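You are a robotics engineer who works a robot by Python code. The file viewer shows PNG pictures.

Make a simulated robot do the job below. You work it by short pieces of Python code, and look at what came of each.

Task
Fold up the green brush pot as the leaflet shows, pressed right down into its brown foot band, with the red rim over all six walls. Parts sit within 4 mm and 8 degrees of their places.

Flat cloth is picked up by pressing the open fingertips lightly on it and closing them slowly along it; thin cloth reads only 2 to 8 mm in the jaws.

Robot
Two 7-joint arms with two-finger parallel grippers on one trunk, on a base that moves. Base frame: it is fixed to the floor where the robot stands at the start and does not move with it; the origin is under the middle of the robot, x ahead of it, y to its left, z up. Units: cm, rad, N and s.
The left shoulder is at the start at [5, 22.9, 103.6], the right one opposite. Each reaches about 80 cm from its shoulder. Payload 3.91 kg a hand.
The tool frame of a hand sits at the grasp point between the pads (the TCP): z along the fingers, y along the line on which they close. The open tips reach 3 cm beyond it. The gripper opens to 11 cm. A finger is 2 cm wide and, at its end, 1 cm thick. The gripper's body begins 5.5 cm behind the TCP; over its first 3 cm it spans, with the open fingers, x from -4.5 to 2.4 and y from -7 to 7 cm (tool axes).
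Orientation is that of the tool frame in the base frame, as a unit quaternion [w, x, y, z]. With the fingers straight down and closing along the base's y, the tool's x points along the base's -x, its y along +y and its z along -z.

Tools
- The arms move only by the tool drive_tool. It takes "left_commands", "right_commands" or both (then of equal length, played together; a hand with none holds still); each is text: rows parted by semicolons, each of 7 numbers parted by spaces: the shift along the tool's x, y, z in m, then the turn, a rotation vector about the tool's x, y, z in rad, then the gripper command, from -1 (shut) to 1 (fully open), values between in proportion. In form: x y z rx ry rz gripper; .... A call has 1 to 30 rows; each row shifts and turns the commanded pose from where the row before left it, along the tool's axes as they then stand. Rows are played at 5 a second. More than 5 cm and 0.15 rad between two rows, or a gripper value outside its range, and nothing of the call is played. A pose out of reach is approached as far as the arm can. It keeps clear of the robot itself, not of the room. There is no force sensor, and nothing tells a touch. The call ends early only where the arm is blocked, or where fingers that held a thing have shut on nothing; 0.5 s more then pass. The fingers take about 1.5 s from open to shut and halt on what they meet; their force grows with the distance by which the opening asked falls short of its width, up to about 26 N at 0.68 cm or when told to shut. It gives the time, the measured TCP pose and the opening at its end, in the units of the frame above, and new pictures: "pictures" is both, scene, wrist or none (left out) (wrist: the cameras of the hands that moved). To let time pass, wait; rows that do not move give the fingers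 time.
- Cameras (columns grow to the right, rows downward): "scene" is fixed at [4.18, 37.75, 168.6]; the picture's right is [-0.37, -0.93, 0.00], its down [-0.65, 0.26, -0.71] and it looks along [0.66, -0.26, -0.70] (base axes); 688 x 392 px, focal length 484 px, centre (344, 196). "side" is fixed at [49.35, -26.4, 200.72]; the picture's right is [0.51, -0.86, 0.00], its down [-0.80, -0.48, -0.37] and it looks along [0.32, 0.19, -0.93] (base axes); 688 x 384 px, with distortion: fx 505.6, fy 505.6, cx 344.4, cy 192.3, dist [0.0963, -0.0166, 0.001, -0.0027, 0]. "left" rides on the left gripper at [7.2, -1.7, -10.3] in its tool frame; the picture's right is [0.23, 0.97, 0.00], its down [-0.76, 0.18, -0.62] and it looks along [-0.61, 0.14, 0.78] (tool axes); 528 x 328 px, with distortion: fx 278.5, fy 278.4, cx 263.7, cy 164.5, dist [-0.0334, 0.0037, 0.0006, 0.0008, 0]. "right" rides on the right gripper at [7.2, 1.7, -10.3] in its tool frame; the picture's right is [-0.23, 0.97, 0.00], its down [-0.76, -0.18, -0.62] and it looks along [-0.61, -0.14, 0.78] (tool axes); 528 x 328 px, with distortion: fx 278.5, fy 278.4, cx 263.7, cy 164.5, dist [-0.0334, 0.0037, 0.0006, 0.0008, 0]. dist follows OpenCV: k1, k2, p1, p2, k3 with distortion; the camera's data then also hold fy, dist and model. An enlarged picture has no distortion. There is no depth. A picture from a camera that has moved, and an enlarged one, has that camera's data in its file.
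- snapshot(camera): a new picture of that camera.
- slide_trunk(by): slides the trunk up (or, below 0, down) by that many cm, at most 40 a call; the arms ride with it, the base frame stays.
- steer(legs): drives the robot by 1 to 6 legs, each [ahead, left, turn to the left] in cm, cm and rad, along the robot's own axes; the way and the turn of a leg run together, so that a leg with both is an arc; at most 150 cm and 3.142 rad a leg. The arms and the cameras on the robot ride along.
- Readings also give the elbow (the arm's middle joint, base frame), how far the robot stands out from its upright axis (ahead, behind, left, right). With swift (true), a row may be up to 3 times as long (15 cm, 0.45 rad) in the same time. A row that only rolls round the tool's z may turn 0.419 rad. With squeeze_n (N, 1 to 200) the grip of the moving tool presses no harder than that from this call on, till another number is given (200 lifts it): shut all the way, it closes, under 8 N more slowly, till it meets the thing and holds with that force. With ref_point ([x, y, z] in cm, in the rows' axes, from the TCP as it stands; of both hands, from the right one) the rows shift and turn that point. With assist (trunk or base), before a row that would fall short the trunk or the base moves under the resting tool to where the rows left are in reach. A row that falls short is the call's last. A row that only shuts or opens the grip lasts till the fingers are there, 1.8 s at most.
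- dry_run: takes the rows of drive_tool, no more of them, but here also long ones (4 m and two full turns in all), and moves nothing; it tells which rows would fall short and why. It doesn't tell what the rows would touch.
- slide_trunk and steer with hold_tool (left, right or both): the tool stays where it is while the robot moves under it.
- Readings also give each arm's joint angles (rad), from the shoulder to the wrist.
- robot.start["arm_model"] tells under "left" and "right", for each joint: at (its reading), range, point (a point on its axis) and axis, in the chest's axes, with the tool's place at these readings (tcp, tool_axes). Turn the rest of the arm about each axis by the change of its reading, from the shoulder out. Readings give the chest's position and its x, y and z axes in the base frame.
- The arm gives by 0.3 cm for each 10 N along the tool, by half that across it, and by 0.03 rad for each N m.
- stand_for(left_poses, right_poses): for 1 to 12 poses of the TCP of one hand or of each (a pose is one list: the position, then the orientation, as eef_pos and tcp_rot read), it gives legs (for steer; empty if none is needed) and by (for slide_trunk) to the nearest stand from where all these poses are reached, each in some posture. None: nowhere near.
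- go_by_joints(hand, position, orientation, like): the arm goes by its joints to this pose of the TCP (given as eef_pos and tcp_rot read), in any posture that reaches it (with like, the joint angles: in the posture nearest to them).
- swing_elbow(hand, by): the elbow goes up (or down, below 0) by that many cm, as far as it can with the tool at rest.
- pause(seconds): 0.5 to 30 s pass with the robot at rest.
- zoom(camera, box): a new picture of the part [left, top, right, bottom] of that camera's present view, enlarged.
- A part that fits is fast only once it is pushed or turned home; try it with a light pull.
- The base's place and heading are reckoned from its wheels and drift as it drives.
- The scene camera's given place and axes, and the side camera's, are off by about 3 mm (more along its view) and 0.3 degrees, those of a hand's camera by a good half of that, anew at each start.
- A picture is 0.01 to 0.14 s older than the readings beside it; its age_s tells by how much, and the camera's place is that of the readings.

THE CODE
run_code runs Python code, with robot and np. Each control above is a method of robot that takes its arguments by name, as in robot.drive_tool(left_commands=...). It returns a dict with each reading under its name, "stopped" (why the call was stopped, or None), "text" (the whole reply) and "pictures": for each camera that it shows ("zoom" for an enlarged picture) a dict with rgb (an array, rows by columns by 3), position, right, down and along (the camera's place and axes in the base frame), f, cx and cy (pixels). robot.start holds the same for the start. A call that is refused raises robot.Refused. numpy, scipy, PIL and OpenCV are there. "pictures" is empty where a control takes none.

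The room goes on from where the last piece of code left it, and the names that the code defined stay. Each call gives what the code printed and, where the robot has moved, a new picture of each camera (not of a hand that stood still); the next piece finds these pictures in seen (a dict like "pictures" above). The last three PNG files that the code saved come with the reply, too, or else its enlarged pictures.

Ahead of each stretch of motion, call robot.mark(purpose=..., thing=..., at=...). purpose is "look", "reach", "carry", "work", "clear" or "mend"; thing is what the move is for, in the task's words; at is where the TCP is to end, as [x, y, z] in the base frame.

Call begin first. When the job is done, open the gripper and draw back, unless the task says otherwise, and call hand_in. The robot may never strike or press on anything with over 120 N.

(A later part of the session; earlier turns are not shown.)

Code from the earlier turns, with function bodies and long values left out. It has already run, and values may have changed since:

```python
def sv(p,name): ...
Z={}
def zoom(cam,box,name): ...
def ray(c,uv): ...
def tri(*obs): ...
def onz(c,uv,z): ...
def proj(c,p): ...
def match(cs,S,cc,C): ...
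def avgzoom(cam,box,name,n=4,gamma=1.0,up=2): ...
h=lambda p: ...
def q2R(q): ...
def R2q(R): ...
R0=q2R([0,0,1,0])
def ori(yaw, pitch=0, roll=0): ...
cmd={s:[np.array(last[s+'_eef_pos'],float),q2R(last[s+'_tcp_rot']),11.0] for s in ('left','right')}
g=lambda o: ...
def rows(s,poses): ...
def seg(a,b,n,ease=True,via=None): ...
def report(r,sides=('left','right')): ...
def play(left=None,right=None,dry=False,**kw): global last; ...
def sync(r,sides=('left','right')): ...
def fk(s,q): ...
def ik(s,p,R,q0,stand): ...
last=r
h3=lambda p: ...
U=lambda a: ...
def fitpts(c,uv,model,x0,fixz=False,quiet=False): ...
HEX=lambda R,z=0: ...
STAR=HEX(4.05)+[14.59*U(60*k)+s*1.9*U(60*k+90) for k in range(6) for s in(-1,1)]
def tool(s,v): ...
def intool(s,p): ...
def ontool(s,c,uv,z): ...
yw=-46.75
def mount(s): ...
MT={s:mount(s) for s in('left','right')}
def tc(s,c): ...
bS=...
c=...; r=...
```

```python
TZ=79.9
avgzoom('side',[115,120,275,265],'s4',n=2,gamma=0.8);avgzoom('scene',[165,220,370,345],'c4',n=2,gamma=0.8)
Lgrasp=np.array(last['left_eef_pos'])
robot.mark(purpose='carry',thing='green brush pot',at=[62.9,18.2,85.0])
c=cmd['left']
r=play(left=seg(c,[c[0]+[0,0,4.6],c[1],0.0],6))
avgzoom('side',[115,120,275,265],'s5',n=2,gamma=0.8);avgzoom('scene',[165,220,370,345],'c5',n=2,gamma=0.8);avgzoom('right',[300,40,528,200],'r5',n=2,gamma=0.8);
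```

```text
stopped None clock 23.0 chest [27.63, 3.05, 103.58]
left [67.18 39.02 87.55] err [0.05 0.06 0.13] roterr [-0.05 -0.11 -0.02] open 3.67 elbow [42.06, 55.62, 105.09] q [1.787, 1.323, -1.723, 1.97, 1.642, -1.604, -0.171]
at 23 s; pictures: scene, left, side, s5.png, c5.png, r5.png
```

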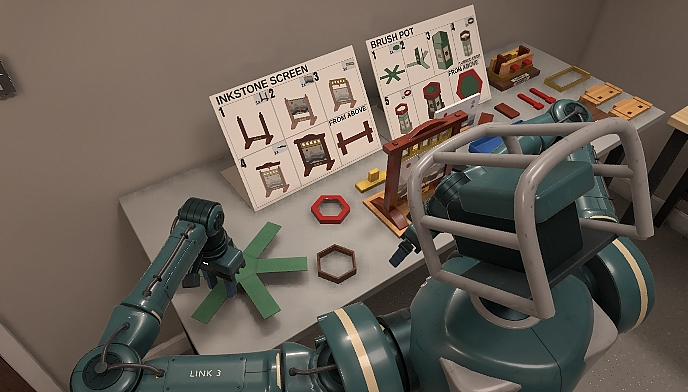

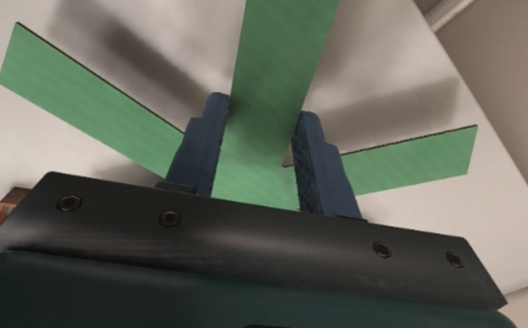

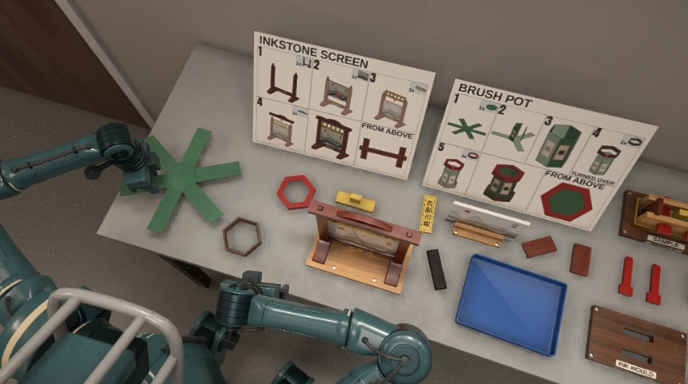

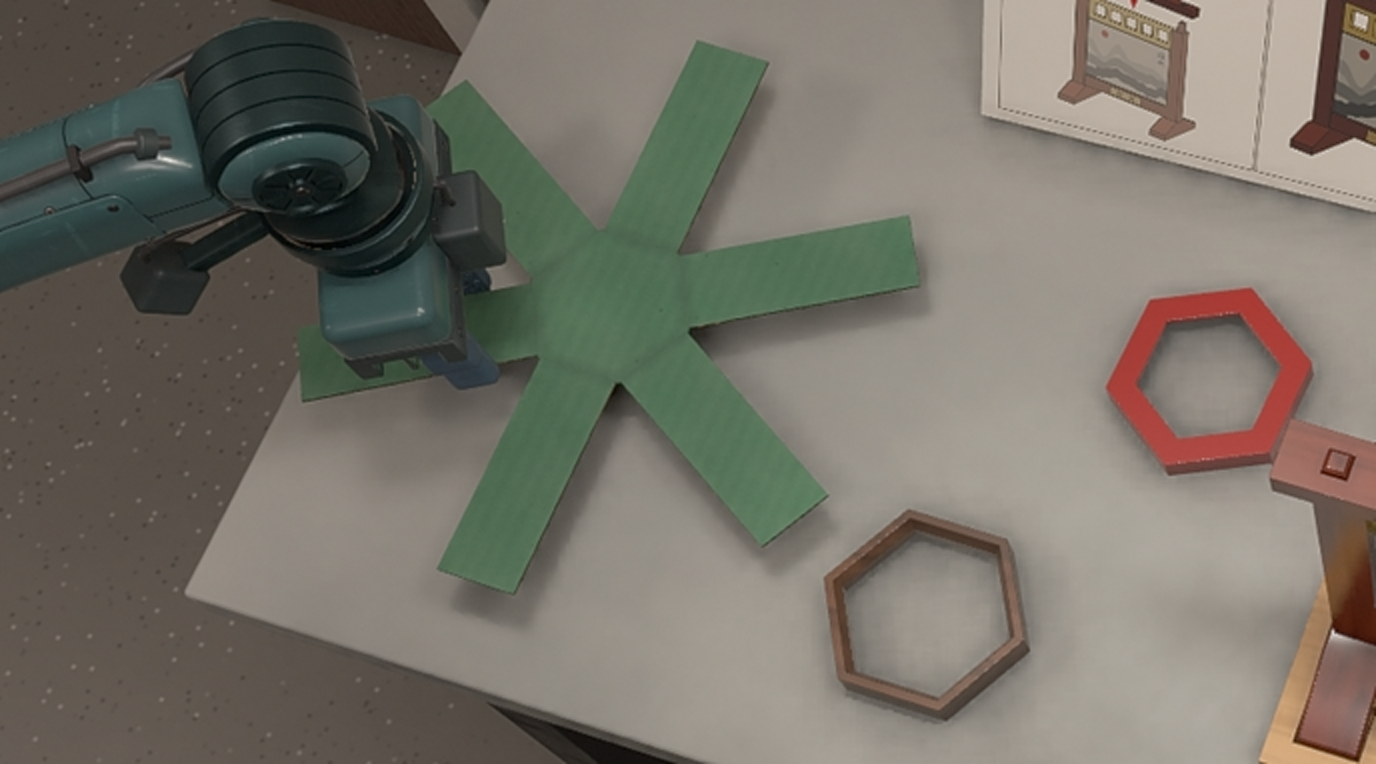

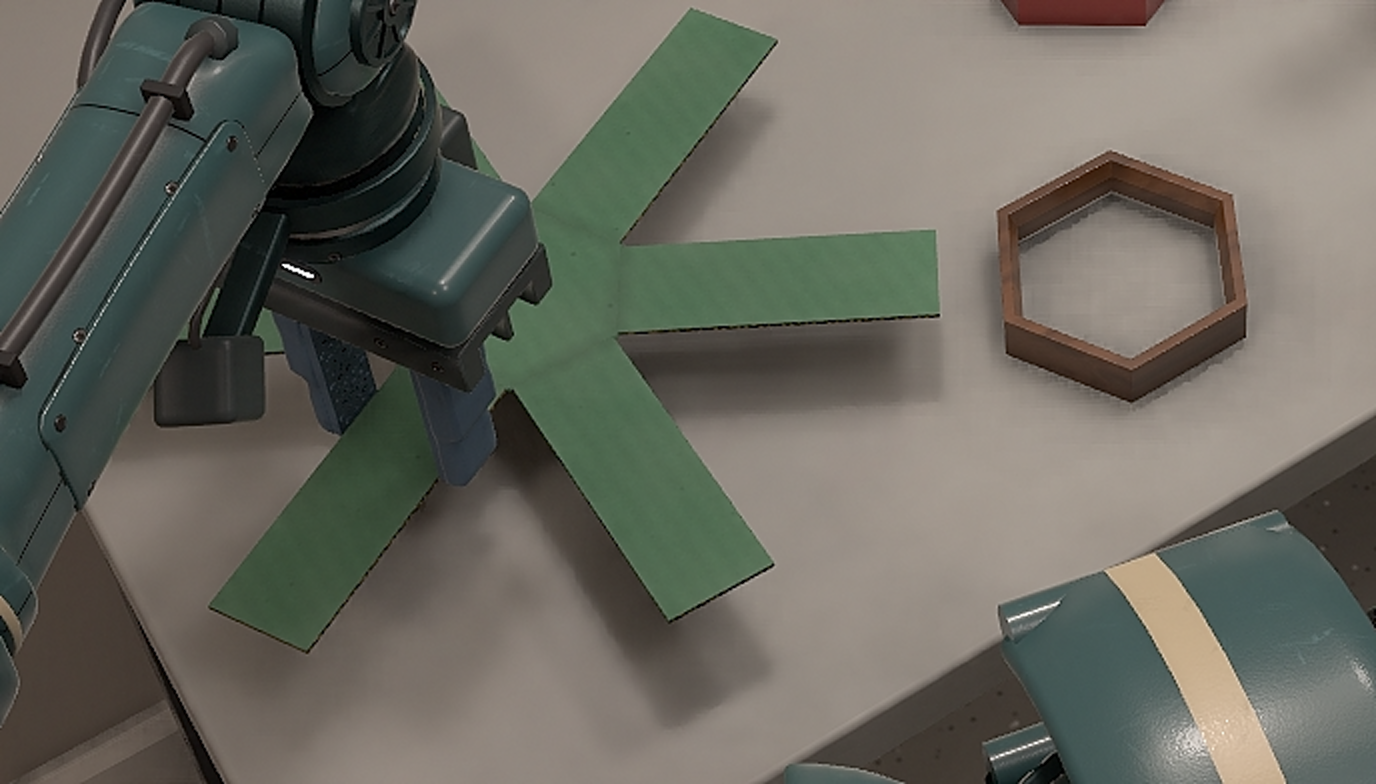

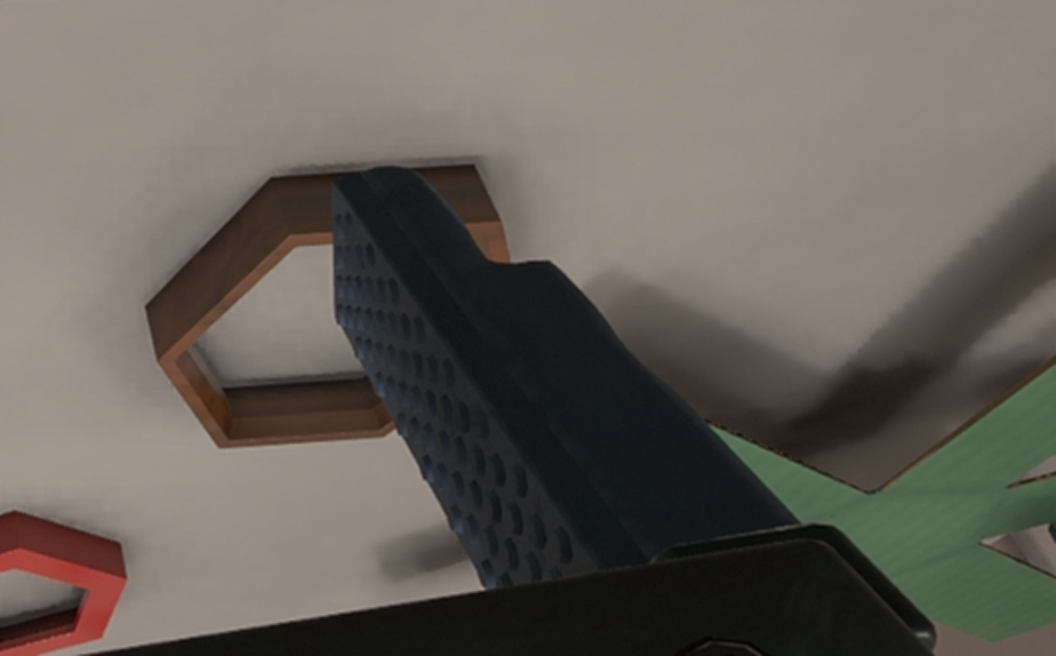

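```python
for s_,c_ in [((909,215),(691,9)),((920,285),(777,40)),((828,495),(935,230)),((763,545),(939,316)),((515,593),(774,564)),((438,569),(669,620)),((302,400),(307,651)),((690,330),(622,244)),((619,382),(617,335)),((538,357),(511,389))]:
    print(tri((Z['s5'],h(s_)),(Z['c5'],h(c_))))
sS=fitpts(Z['s5'],[h(p) for p in [(690,330),(619,382),(538,357),(529,281),(603,229),(680,253)]],HEX(4.05),[72.2,34.9,83.4,13.3],True)
s0=fitpts(Z['s_star'],[(387,31),(429,43),(512,133),(518,175),(465,299),(428,330),(284,360),(239,346),(158,246),(155,203),(216,84),(254,57)],STAR,[72.2,34.9,79.08,13.3],True)
print(bS-s0)
```

```text
(array([83.67, 25.76, 82.9 ]), [0.2413360658207323, 0.24133606582076647])
(array([80.9 , 23.15, 82.93]), [0.256558173026033, 0.256558173026025])
(array([69.88, 20.52, 83.19]), [0.25063206734784577, 0.2506320673478656])
(array([66.31, 21.61, 83.17]), [0.19240042183252828, 0.19240042183251194])
(array([58.56, 29.76, 83.65]), [0.18995682838979894, 0.18995682838980366])
(array([57.66, 33.43, 83.86]), [0.21425014838806836, 0.21425014838807263])
(array([60.9 , 44.3 , 83.66]), [0.19308728275878065, 0.1930872827587587])
(array([73.25, 31.03, 83.31]), [0.2529911253978452, 0.25299112539783625])
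(array([69.34, 32.19, 83.48]), [0.2341724398475934, 0.23417243984761948])
(array([68.32, 36.11, 83.72]), [0.1948769738810325, 0.1948769738810207])
fit [  72.13   34.85 -265.98   12.96] rms 0.73 [4, 3, 2, 1, 0, 5]
fit [72.19 34.78 78.42 13.37] rms 0.41 [7, 6, 17, 16, 15, 14, 13, 12, 11, 10, 9, 8]
[ -4.36 -20.69   2.48   0.04]
at 23 s; pictures: none, as the robot has not moved
```

```python
c=cmd['left'];tgt=c[0]+[-4.29,-20.75,0];tgt[2]=85.35
path=seg(c,[tgt,ori(yw+0.1),0.0],14,via=[c[0]+[-2,-10,0.3],tgt+[0,0,2.2]])
r=play(left=path)
avgzoom('side',[210,207,275,265],'s6',n=3,gamma=0.7);avgzoom('scene',[300,233,373,295],'c6',n=3,gamma=0.7);avgzoom('left',[170,70,370,225],'l6',n=2,gamma=0.7,up=3);
```

```text
stopped stopped in row 3 (left hand): the held thing left the tool; the commanded pose is now the measured one clock 24.0 chest [27.63, 3.07, 103.58]
left [66.52 35.27 87.51] err [ 3.68 17.06  2.16] roterr [ 0.21 -0.09 -0.12] open 2.1 elbow [43.42, 54.75, 105.5] q [1.775, 1.267, -1.703, 2.047, 1.651, -1.599, -0.037]
clock: 24.0
left_eef_pos: [66.52, 35.27, 87.51]
left_tcp_rot: [0.0, 0.397, 0.918, 0.002]
left_opening: 2.1
left_joint angles: [1.775, 1.267, -1.703, 2.047, 1.651, -1.599, -0.037]
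left_elbow: [43.42, 54.75, 105.5]
right_eef_pos: [57.88, 0.0, 93.09]
right_tcp_rot: [0.169, -0.214, 0.961, 0.037]
right_opening: 9.95
right_joint angles: [1.868, 0.449, -1.515, 2.356, -1.6, 1.482, -1.649]
right_elbow: [59.63, -31.47, 111.87]
left joints allow a turn about the tool's z of: [2.967, -2.967]
trunk travel left (down, up): [-25.5, 24.8]
robot x, y, heading: [27.34, 2.95, -0.003]
stands out: [44.5, 29.5, 58.3, 40.3]
chest position: [27.63, 3.07, 103.58]
chest axes: [[1.0, -0.002, 0.0], [0.002, 1.0, -0.0002], [0.0, 0.0002, 1.0]]
stopped in row 3 (left hand): the held thing left the tool; the commanded pose is now the measured one
at 25 s; pictures: scene, left, side, s6.png, c6.png, l6.png
```

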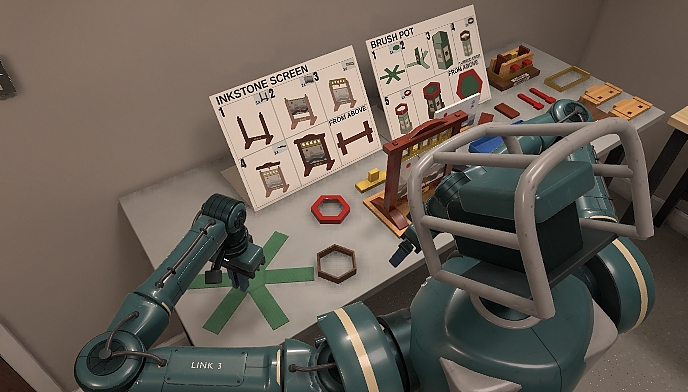

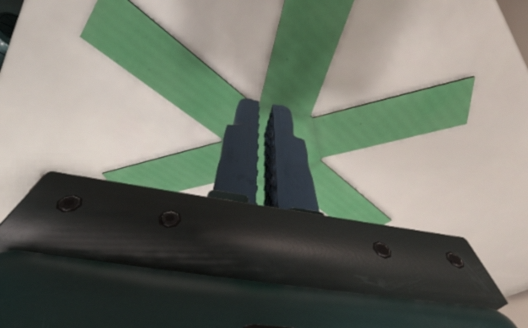

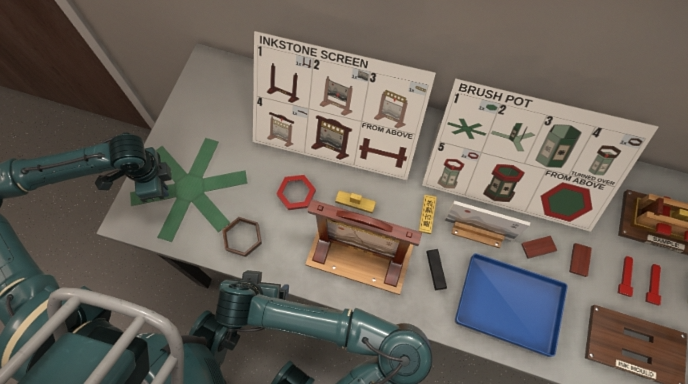

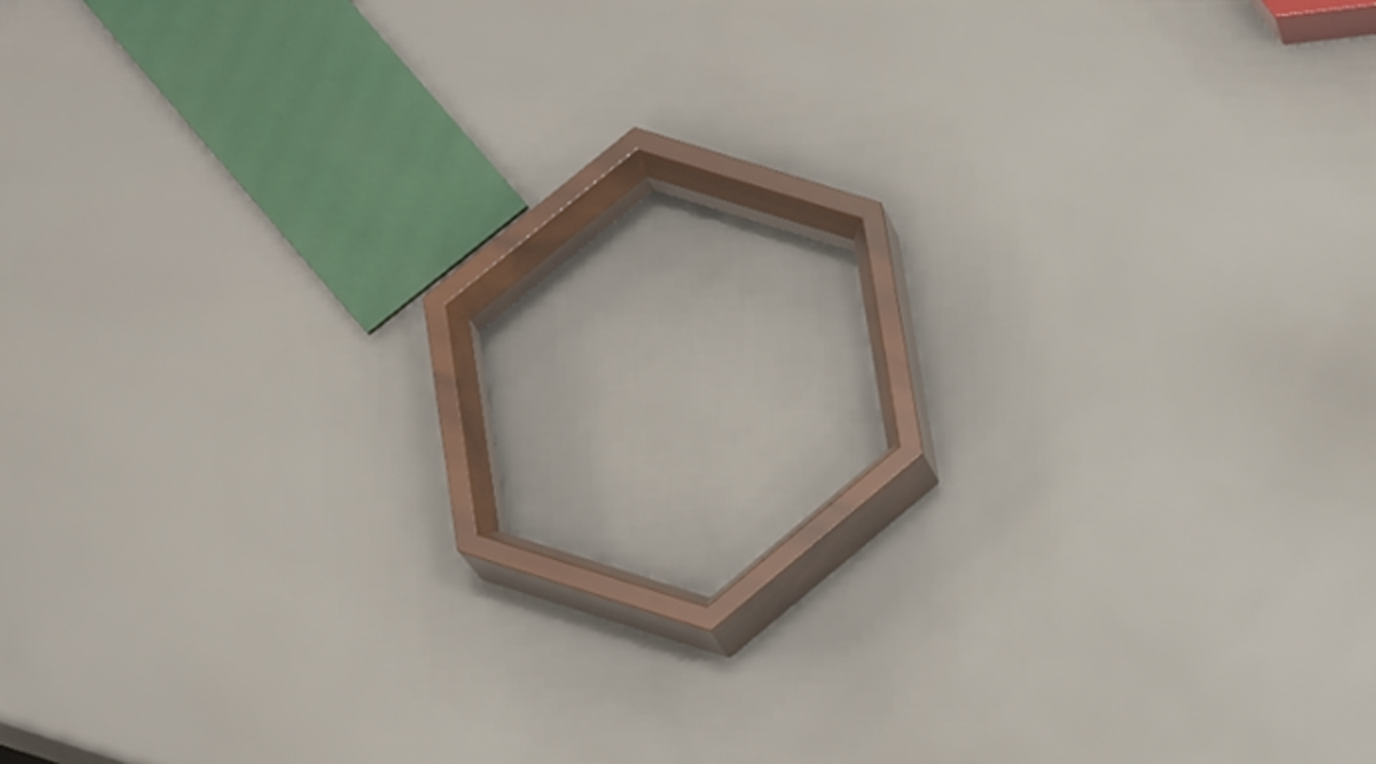

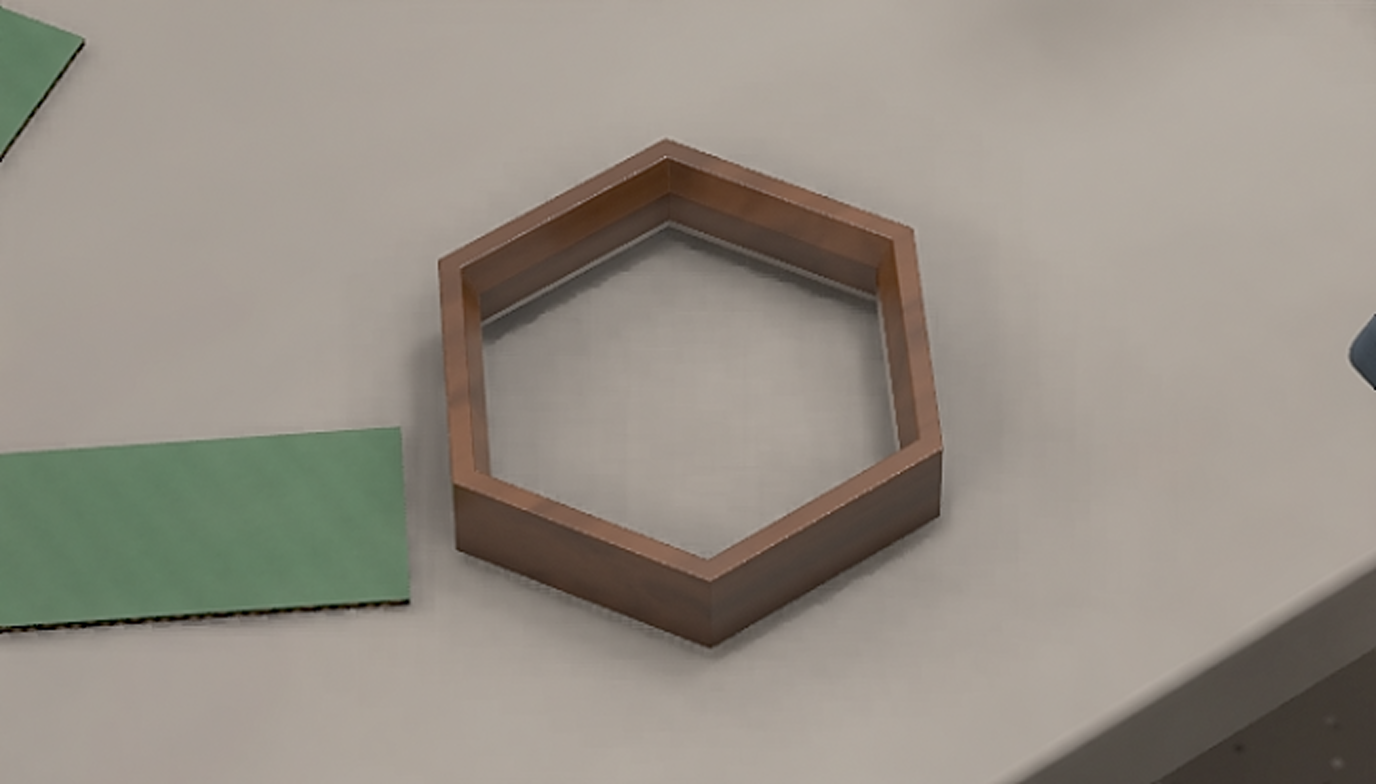

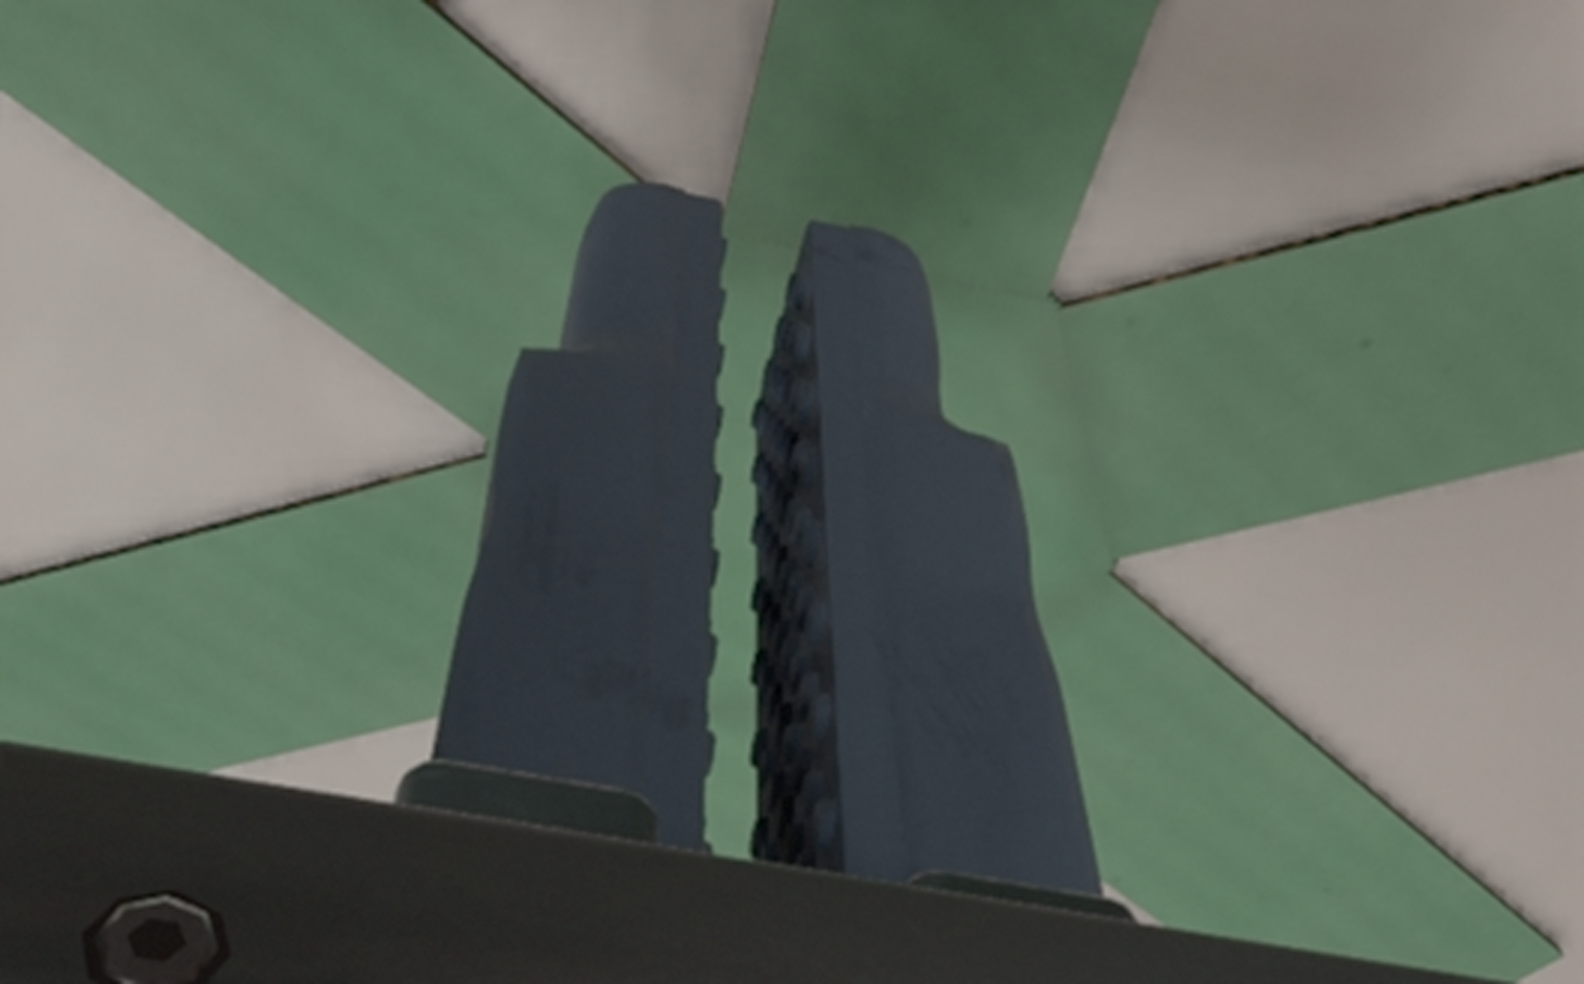

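```python
sync(last,['left']);cmd['left'][2]=0.0
sS=fitpts(Z['l6'],[h3(p) for p in [(486,448),(1056,299),(1115,567),(1561,953)]],STAR,[71.5,33.2,80.05,13.3])
avgzoom('left',[230,0,528,225],'l7',n=2,gamma=0.8,up=3);avgzoom('side',[90,40,275,265],'s7',n=2,gamma=0.8);
```

```text
fit [71.31 32.92 79.73 13.11] rms 0.49 [3, 1, 0, 7]
at 25 s; pictures: l7.png, s7.png
```

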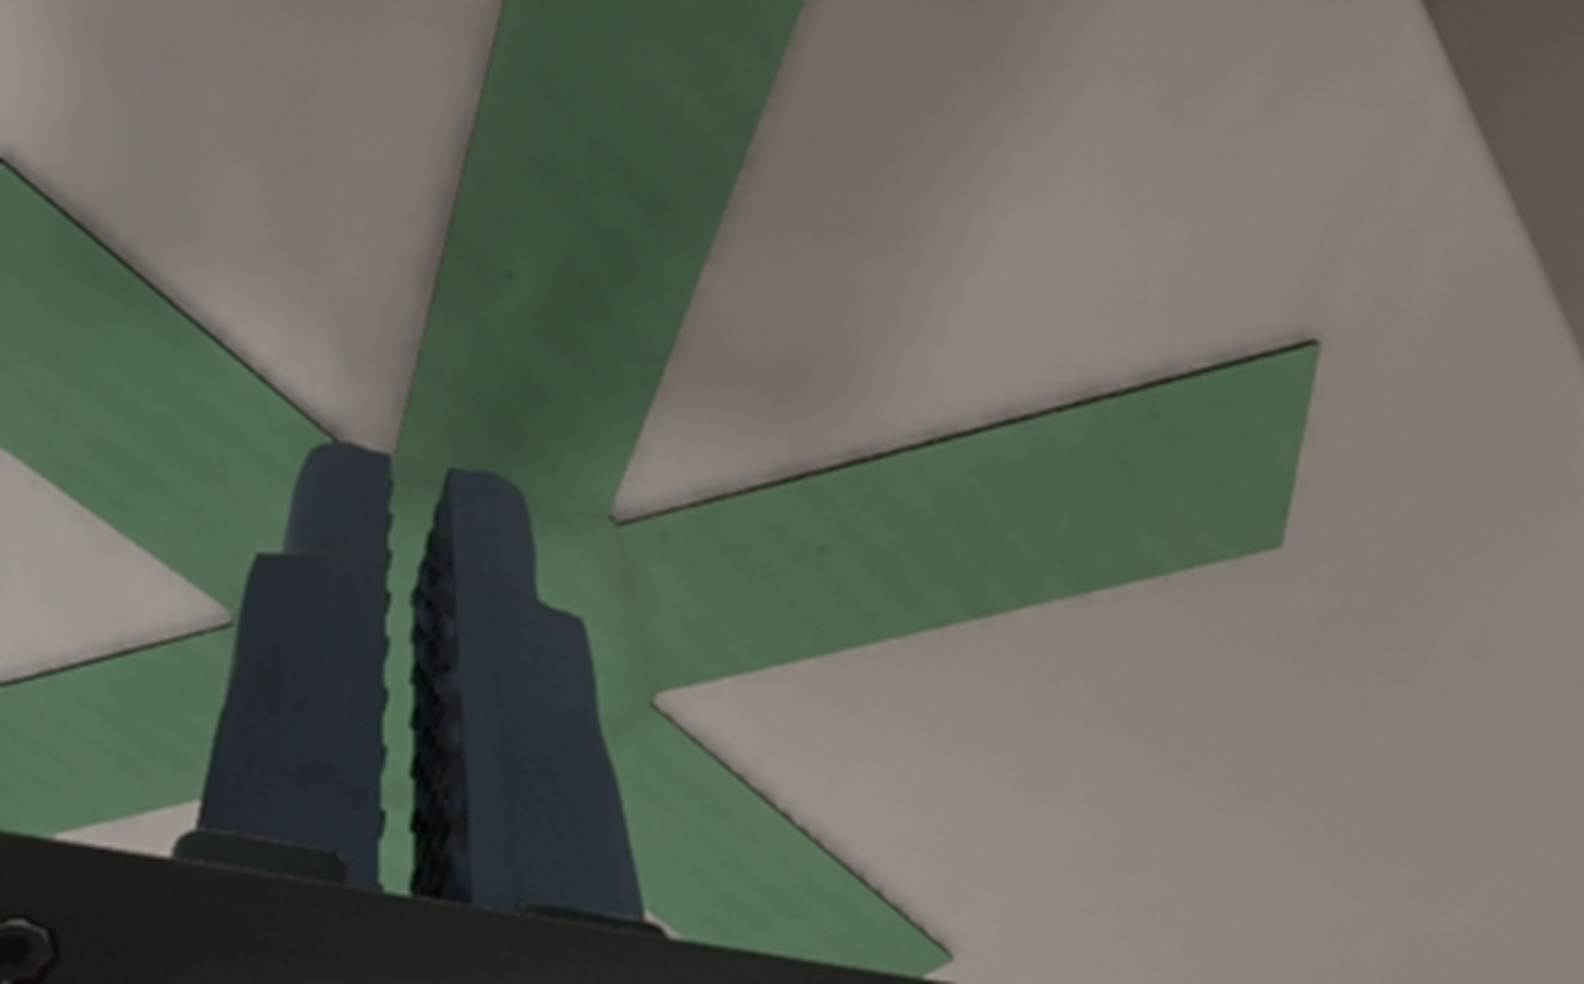

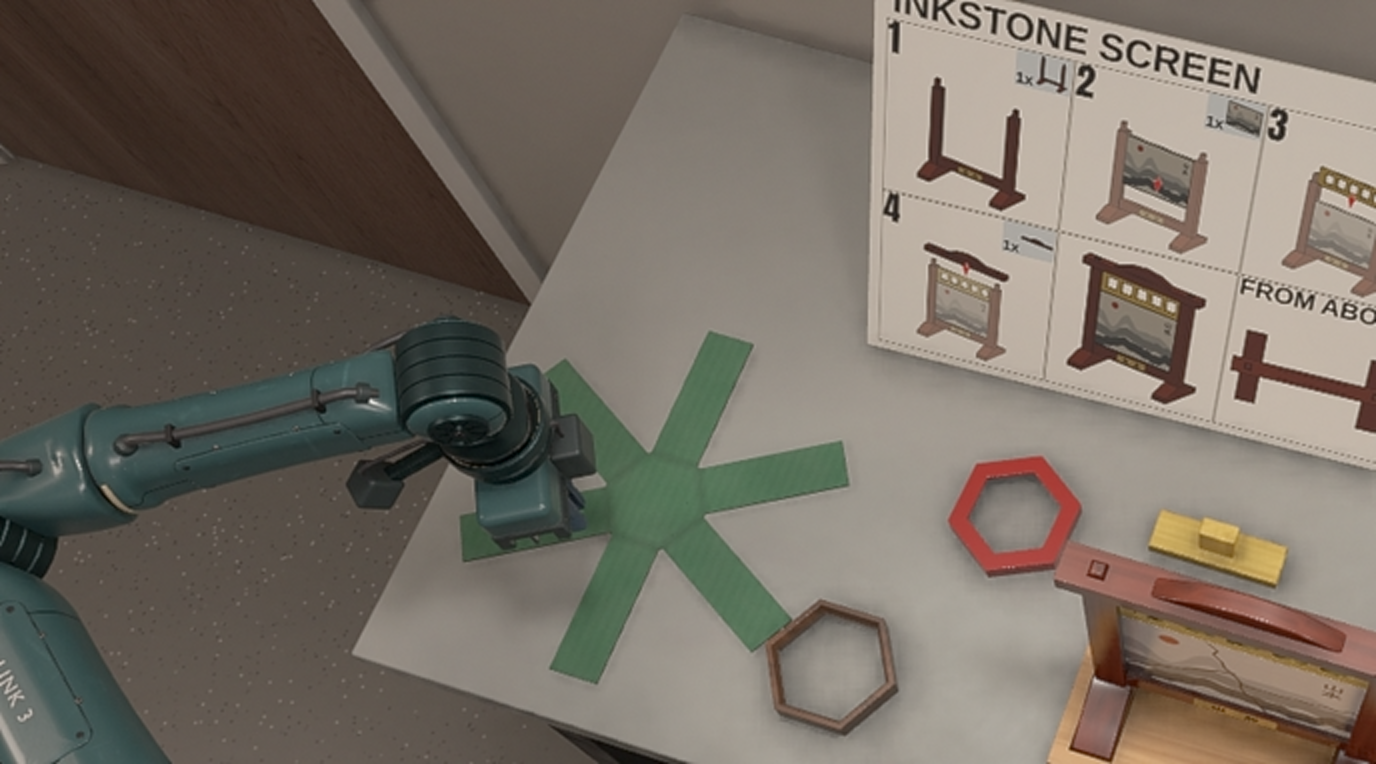

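```python
e1,e2=onz(Z['l7'],h3((1423,0)),79.55),onz(Z['l7'],h3((1583,345)),79.55);nL=U(103.7)
print(e1,e2,(e1-sS[:3])@nL,(e2-sS[:3])@nL)
s1=fitpts(Z['s7'],[h(p) for p in [(709,331),(753,344),(843,441),(849,485),(753,650),(596,683),(550,668),(463,561),(460,516)]],STAR,[72,33.5,79.08,13.3],True)
print([(onz(Z['s7'],h(p),78.9)-[s1[0],s1[1],0])@nL for p in [(353,653),(531,302)]])
star1=np.array([sS[0],sS[1],0])+0.1*U(43)+0.2*U(133)
yw=-46.8;RG=9.5
lg=star1-RG*U(yw)+[0,0,82.84]
robot.mark(purpose='mend',thing='green brush pot',at=lg.tolist())
c=cmd['left']
path=seg(c,[lg,ori(yw),5.2],9,via=[lg+[0,0,4],lg+[0,0,1.5]])
for p in path:p[2]=5.2
r=play(left=path)
```

```text
[69.56 49.4  79.55] [76.25 51.   79.55] 16.43065952829348 16.397367739797556
fit [71.93 33.59 79.05 13.27] rms 0.37 [7, 6, 17, 16, 14, 13, 12, 11, 10]
[np.float64(16.381596759709566), np.float64(16.430257250805937)]
stopped None clock 26.8 chest [27.59, 3.03, 103.59]
left [64.59 40.   83.06] err [-0.16 -0.06  0.22] roterr [ 0.11 -0.05  0.03] open 5.23 elbow [39.12, 56.12, 103.95] q [1.679, 1.417, -1.74, 2.054, 1.553, -1.506, -0.18]
at 27 s; pictures: scene, left, side
```

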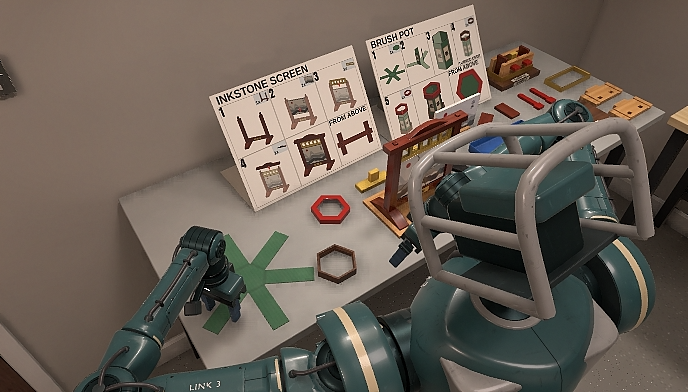

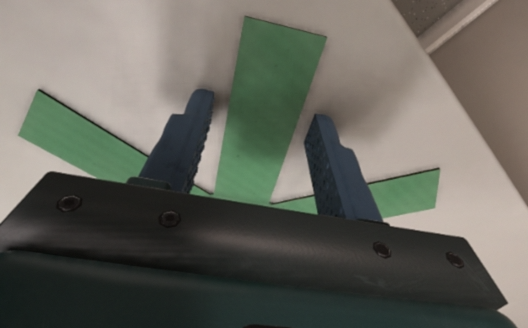

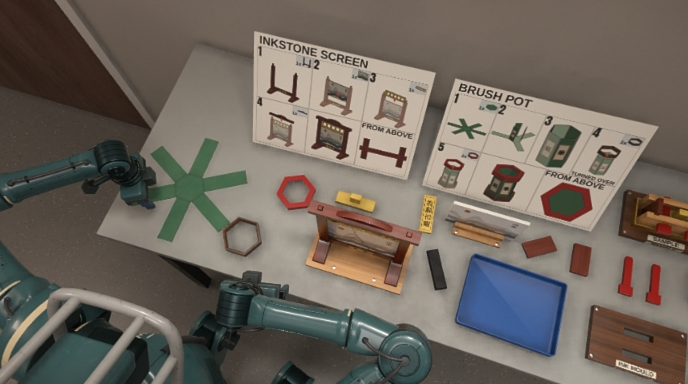

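```python
from scipy.ndimage import map_coordinates
def sample(c,P,img):
    uv=proj(c,P);return map_coordinates(img,[uv[:,1],uv[:,0]],order=1)
def green(c):
    a=np.asarray(c['rgb'],float);return a[...,1]-a[...,0]
def walledges(c,xs,z=2.85):
    c=tc('left',c);G=np.asarray(c['rgb'],float)[...,0];out=[]
    for sgn in(-1,1):
        ys=sgn*np.linspace(1.4,2.5,111);e=[]
        for x in xs:
            v=sample(c,np.c_[np.full_like(ys,x),ys,np.full_like(ys,z)],G);d=np.clip(np.gradient(v),0,None)**3;e.append((d*ys).sum()/d.sum())
        out.append(np.mean(e))
    return np.round(out,3).tolist(),round(out[1]-out[0],3)
avgzoom('left',[170,50,370,215],'l8',n=2,gamma=0.7,up=1)
xs=np.linspace(1.7,2.8,12)
for k in('l2','l3','l8'): print(k,walledges(Z[k],xs))
```

```text
l2 ([-2.082, 1.643], np.float64(3.725))
l3 ([-2.021, 1.759], np.float64(3.78))
l8 ([-1.992, 1.79], np.float64(3.782))
at 27 s; pictures: l8.png
```

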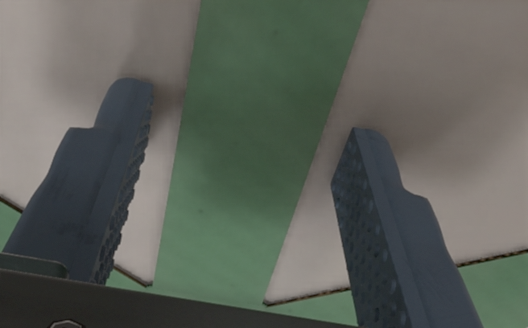

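```python
c=cmd['left']
r=play(left=[[c[0],c[1],0.0]],squeeze_n=10)
if r['left_opening']>3.4:
    c=cmd['left'];a=[c[0]+[0,0,0.1],c[1],0.0];tgt=a[0]+11.5*nL
    robot.mark(purpose='mend',thing='green brush pot',at=tgt.tolist())
    path=seg(a,[tgt,c[1],0.0],12)
    play(left=path,dry=True)
    r=play(left=path)
avgzoom('left',[110,0,420,215],'l9',n=2,gamma=0.7,up=2);avgzoom('side',[70,100,230,245],'s9',n=2,gamma=0.8);
```

```text
stopped None clock 28.2 chest [27.6, 3.03, 103.58]
left [64.58 39.97 83.05] err [-0.17 -0.09  0.21] roterr [0.05 0.11 0.03] open 3.7 elbow [39.12, 56.12, 103.95] q [1.677, 1.417, -1.74, 2.053, 1.557, -1.508, -0.18]
every row is in reach
stopped None clock 30.9 chest [27.63, 3.06, 103.57]
left [61.79 51.24 82.94] err [-0.23  0.01  0.  ] roterr [-0.06  0.15  0.13] open 3.7 elbow [32.29, 57.15, 103.32] q [1.642, 1.644, -1.689, 1.899, 1.552, -1.527, -0.559]
at 31 s; pictures: scene, left, side, l9.png, s9.png
```

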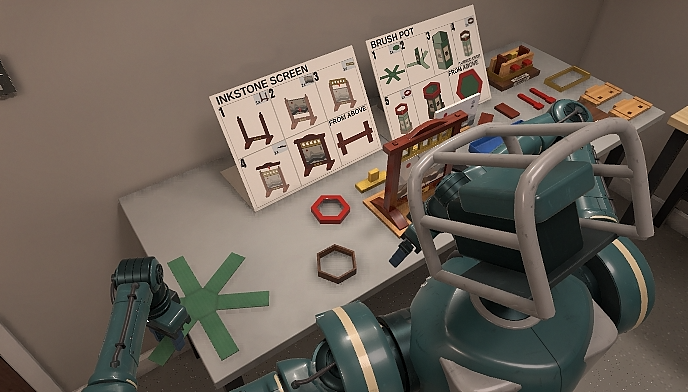

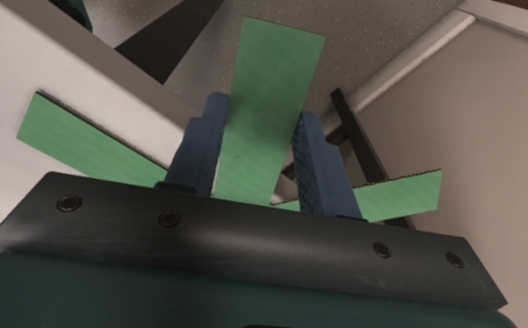

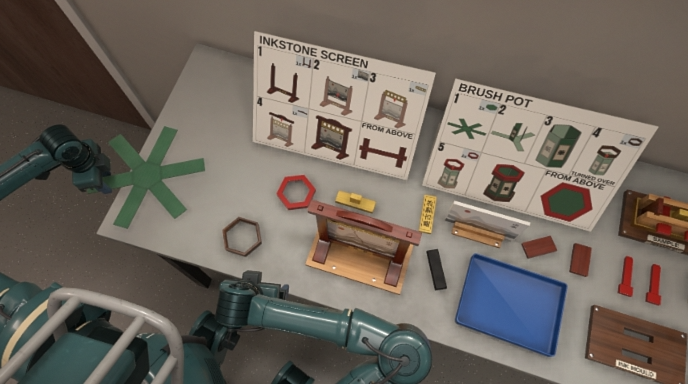

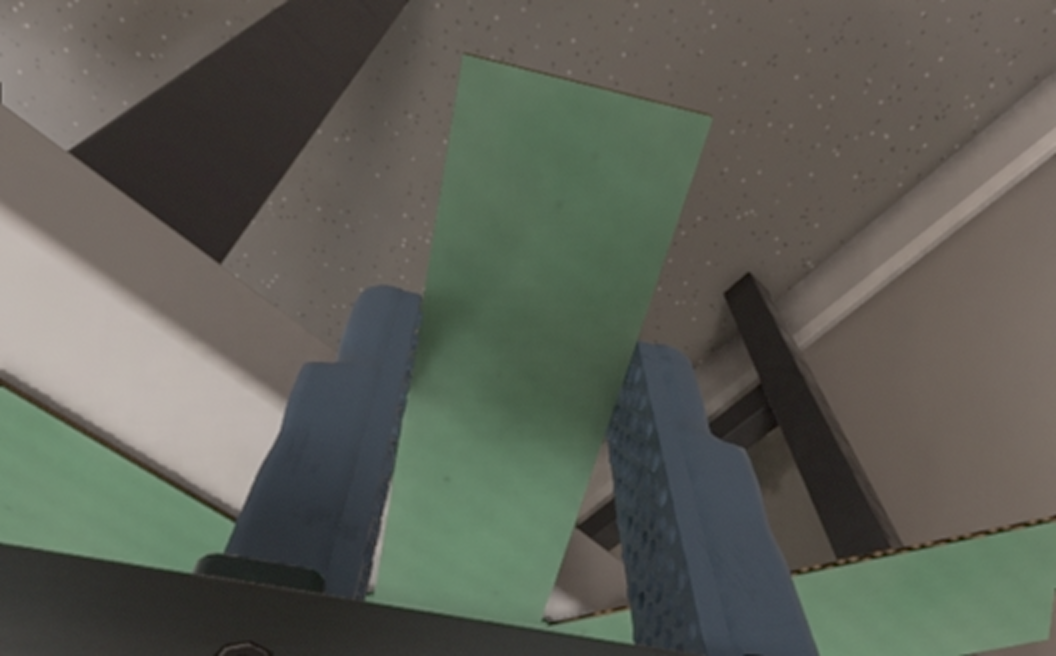

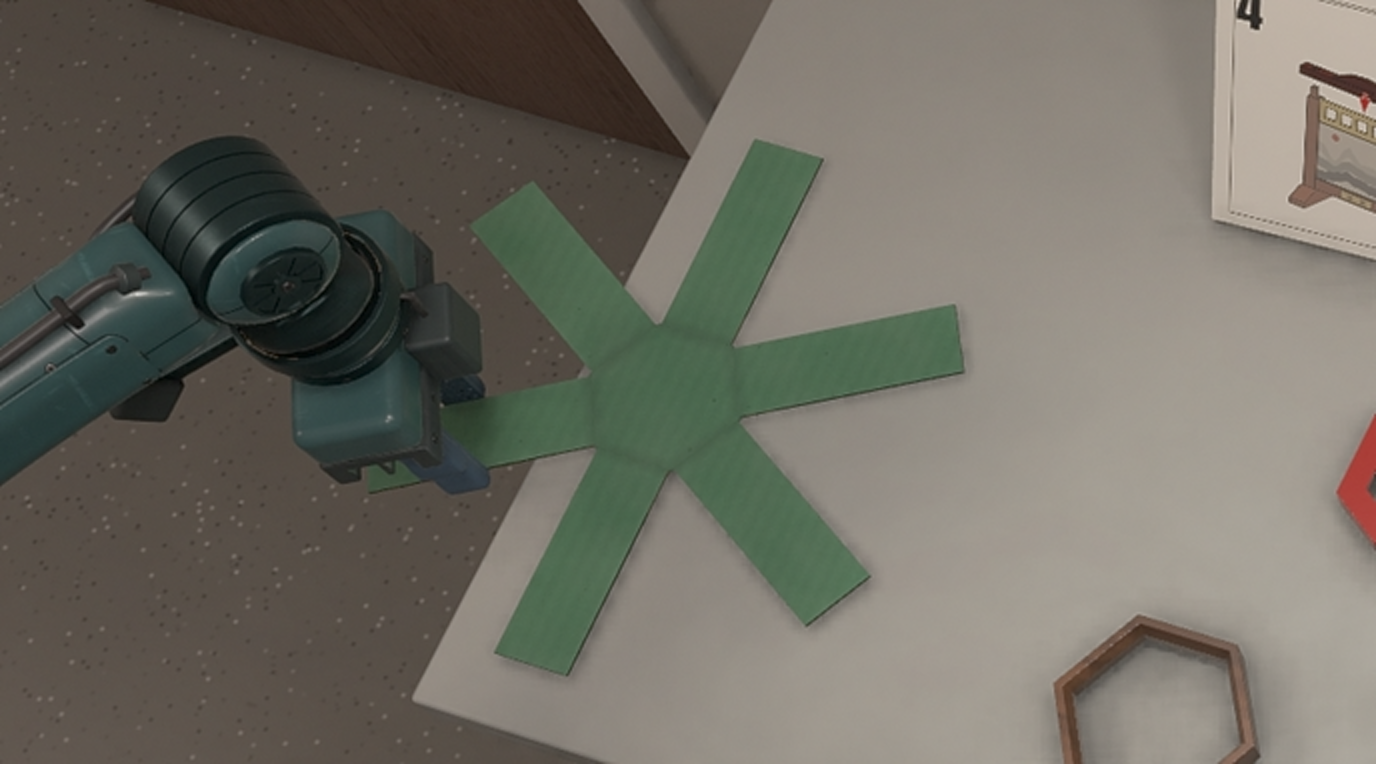

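```python
s2=fitpts(Z['s9'],[h(p) for p in [(756,139),(824,158),(955,304),(964,371),(870,575),(807,625),(568,675),(495,652),(471,226),(533,182)]],STAR,[69.2,44.7,79.08,13.3],True)
c=cmd['left'];lo=c[0]+[0,0,-1.0]
robot.mark(purpose='reach',thing='green brush pot',at=lo.tolist())
r=play(left=[[c[0],c[1],4.7]]+seg([c[0],c[1],4.7],[lo,c[1],4.7],2)+[[lo,c[1],4.7],[lo,c[1],0.0]],squeeze_n=15)
avgzoom('left',[110,0,420,215],'l10',n=2,gamma=0.7,up=2);avgzoom('side',[70,100,230,245],'s10',n=2,gamma=0.8);
```

```text
fit [69.17 44.93 79.08 13.46] rms 0.39 [7, 6, 17, 16, 15, 14, 13, 12, 9, 8]
stopped None clock 33.1 chest [27.63, 3.05, 103.58]
left [61.91 51.28 81.98] err [-0.11  0.05  0.04] roterr [0.09 0.21 0.13] open 3.63 elbow [32.6, 56.85, 103.13] q [1.623, 1.641, -1.703, 1.895, 1.541, -1.496, -0.557]
at 33 s; pictures: scene, left, side, l10.png, s10.png
```

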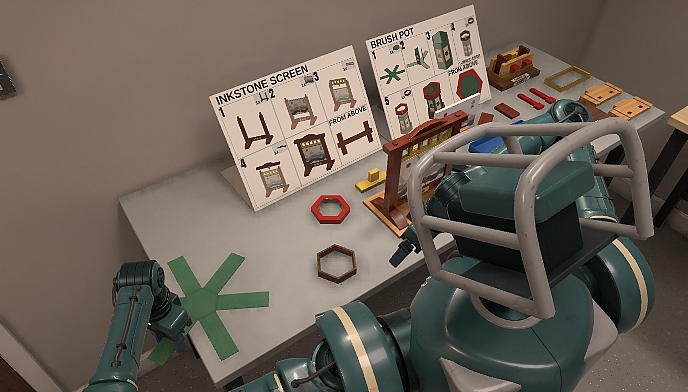

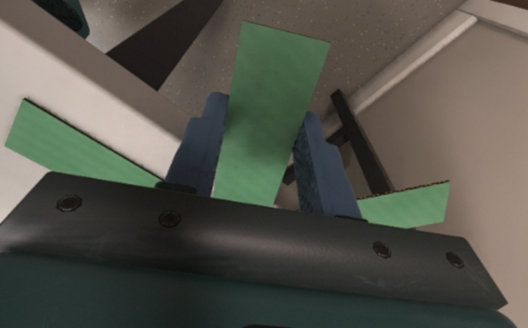

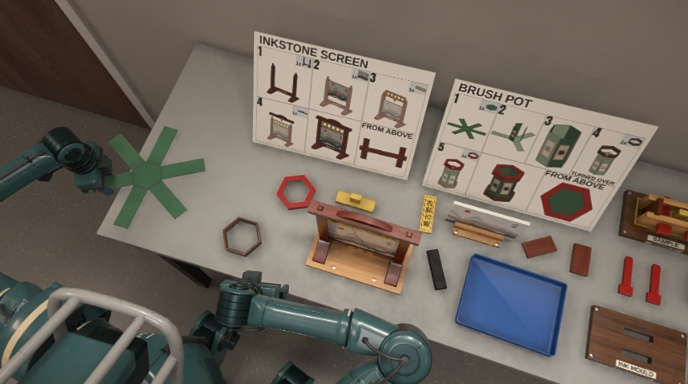

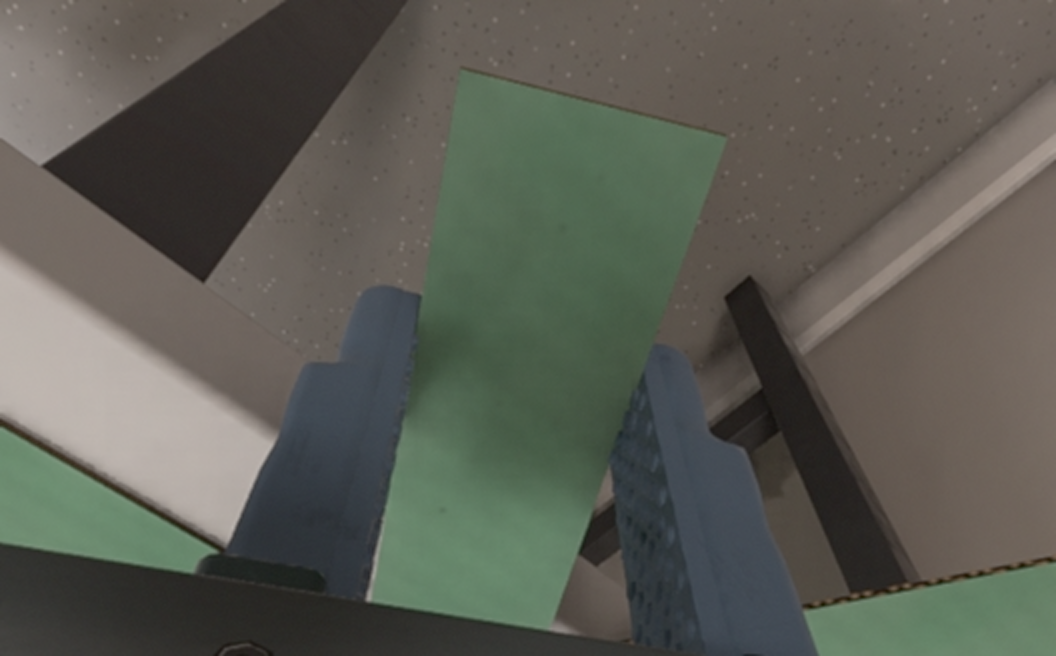

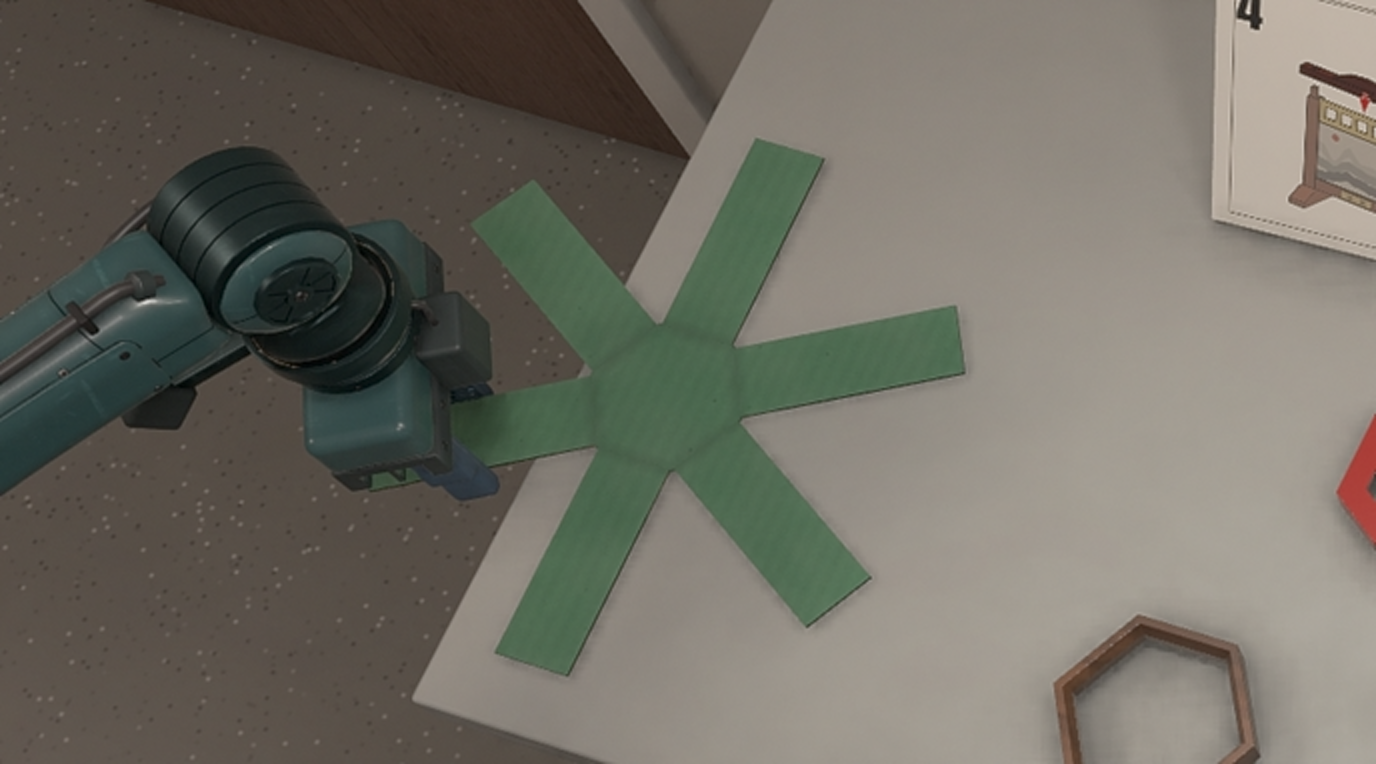

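```python
s2=fitpts(Z['s10'],[h(p) for p in [(757,138),(825,157),(956,305),(966,373),(871,576),(807,626),(569,675),(496,652),(472,224),(534,180)]],STAR,[69.2,44.7,79.08,13.3],True)
c=cmd['left'];Lg=c[0].copy();D=(bS-s2)[:3]*[0.993,0.993,0];Lplace=Lg+D+[0,0,2.0];print(Lplace)
robot.mark(purpose='carry',thing='green brush pot',at=Lplace.tolist())
mid=Lg+D*0.28+[0,0,5]
r=play(left=seg(c,[mid,c[1],0.0],9,via=[Lg+[0,0,3.5],Lg+[0,0,5]]))
avgzoom('side',[90,100,275,265],'s11',n=2,gamma=0.8);avgzoom('scene',[150,210,370,350],'c11',n=2,gamma=0.8);
```

```text
fit [69.2  44.89 79.19 13.31] rms 0.27 [7, 6, 17, 16, 15, 14, 13, 12, 9, 8]
[60.66 20.65 83.94]
stopped None clock 35.3 chest [27.63, 3.05, 103.58]
left [61.52 42.61 86.8 ] err [-0.12 -0.06 -0.14] roterr [0.05 0.11 0.13] open 3.63 elbow [35.42, 56.94, 103.6] q [1.653, 1.553, -1.571, 2.114, 1.614, -1.642, -0.251]
at 35 s; pictures: scene, left, side, s11.png, c11.png
```

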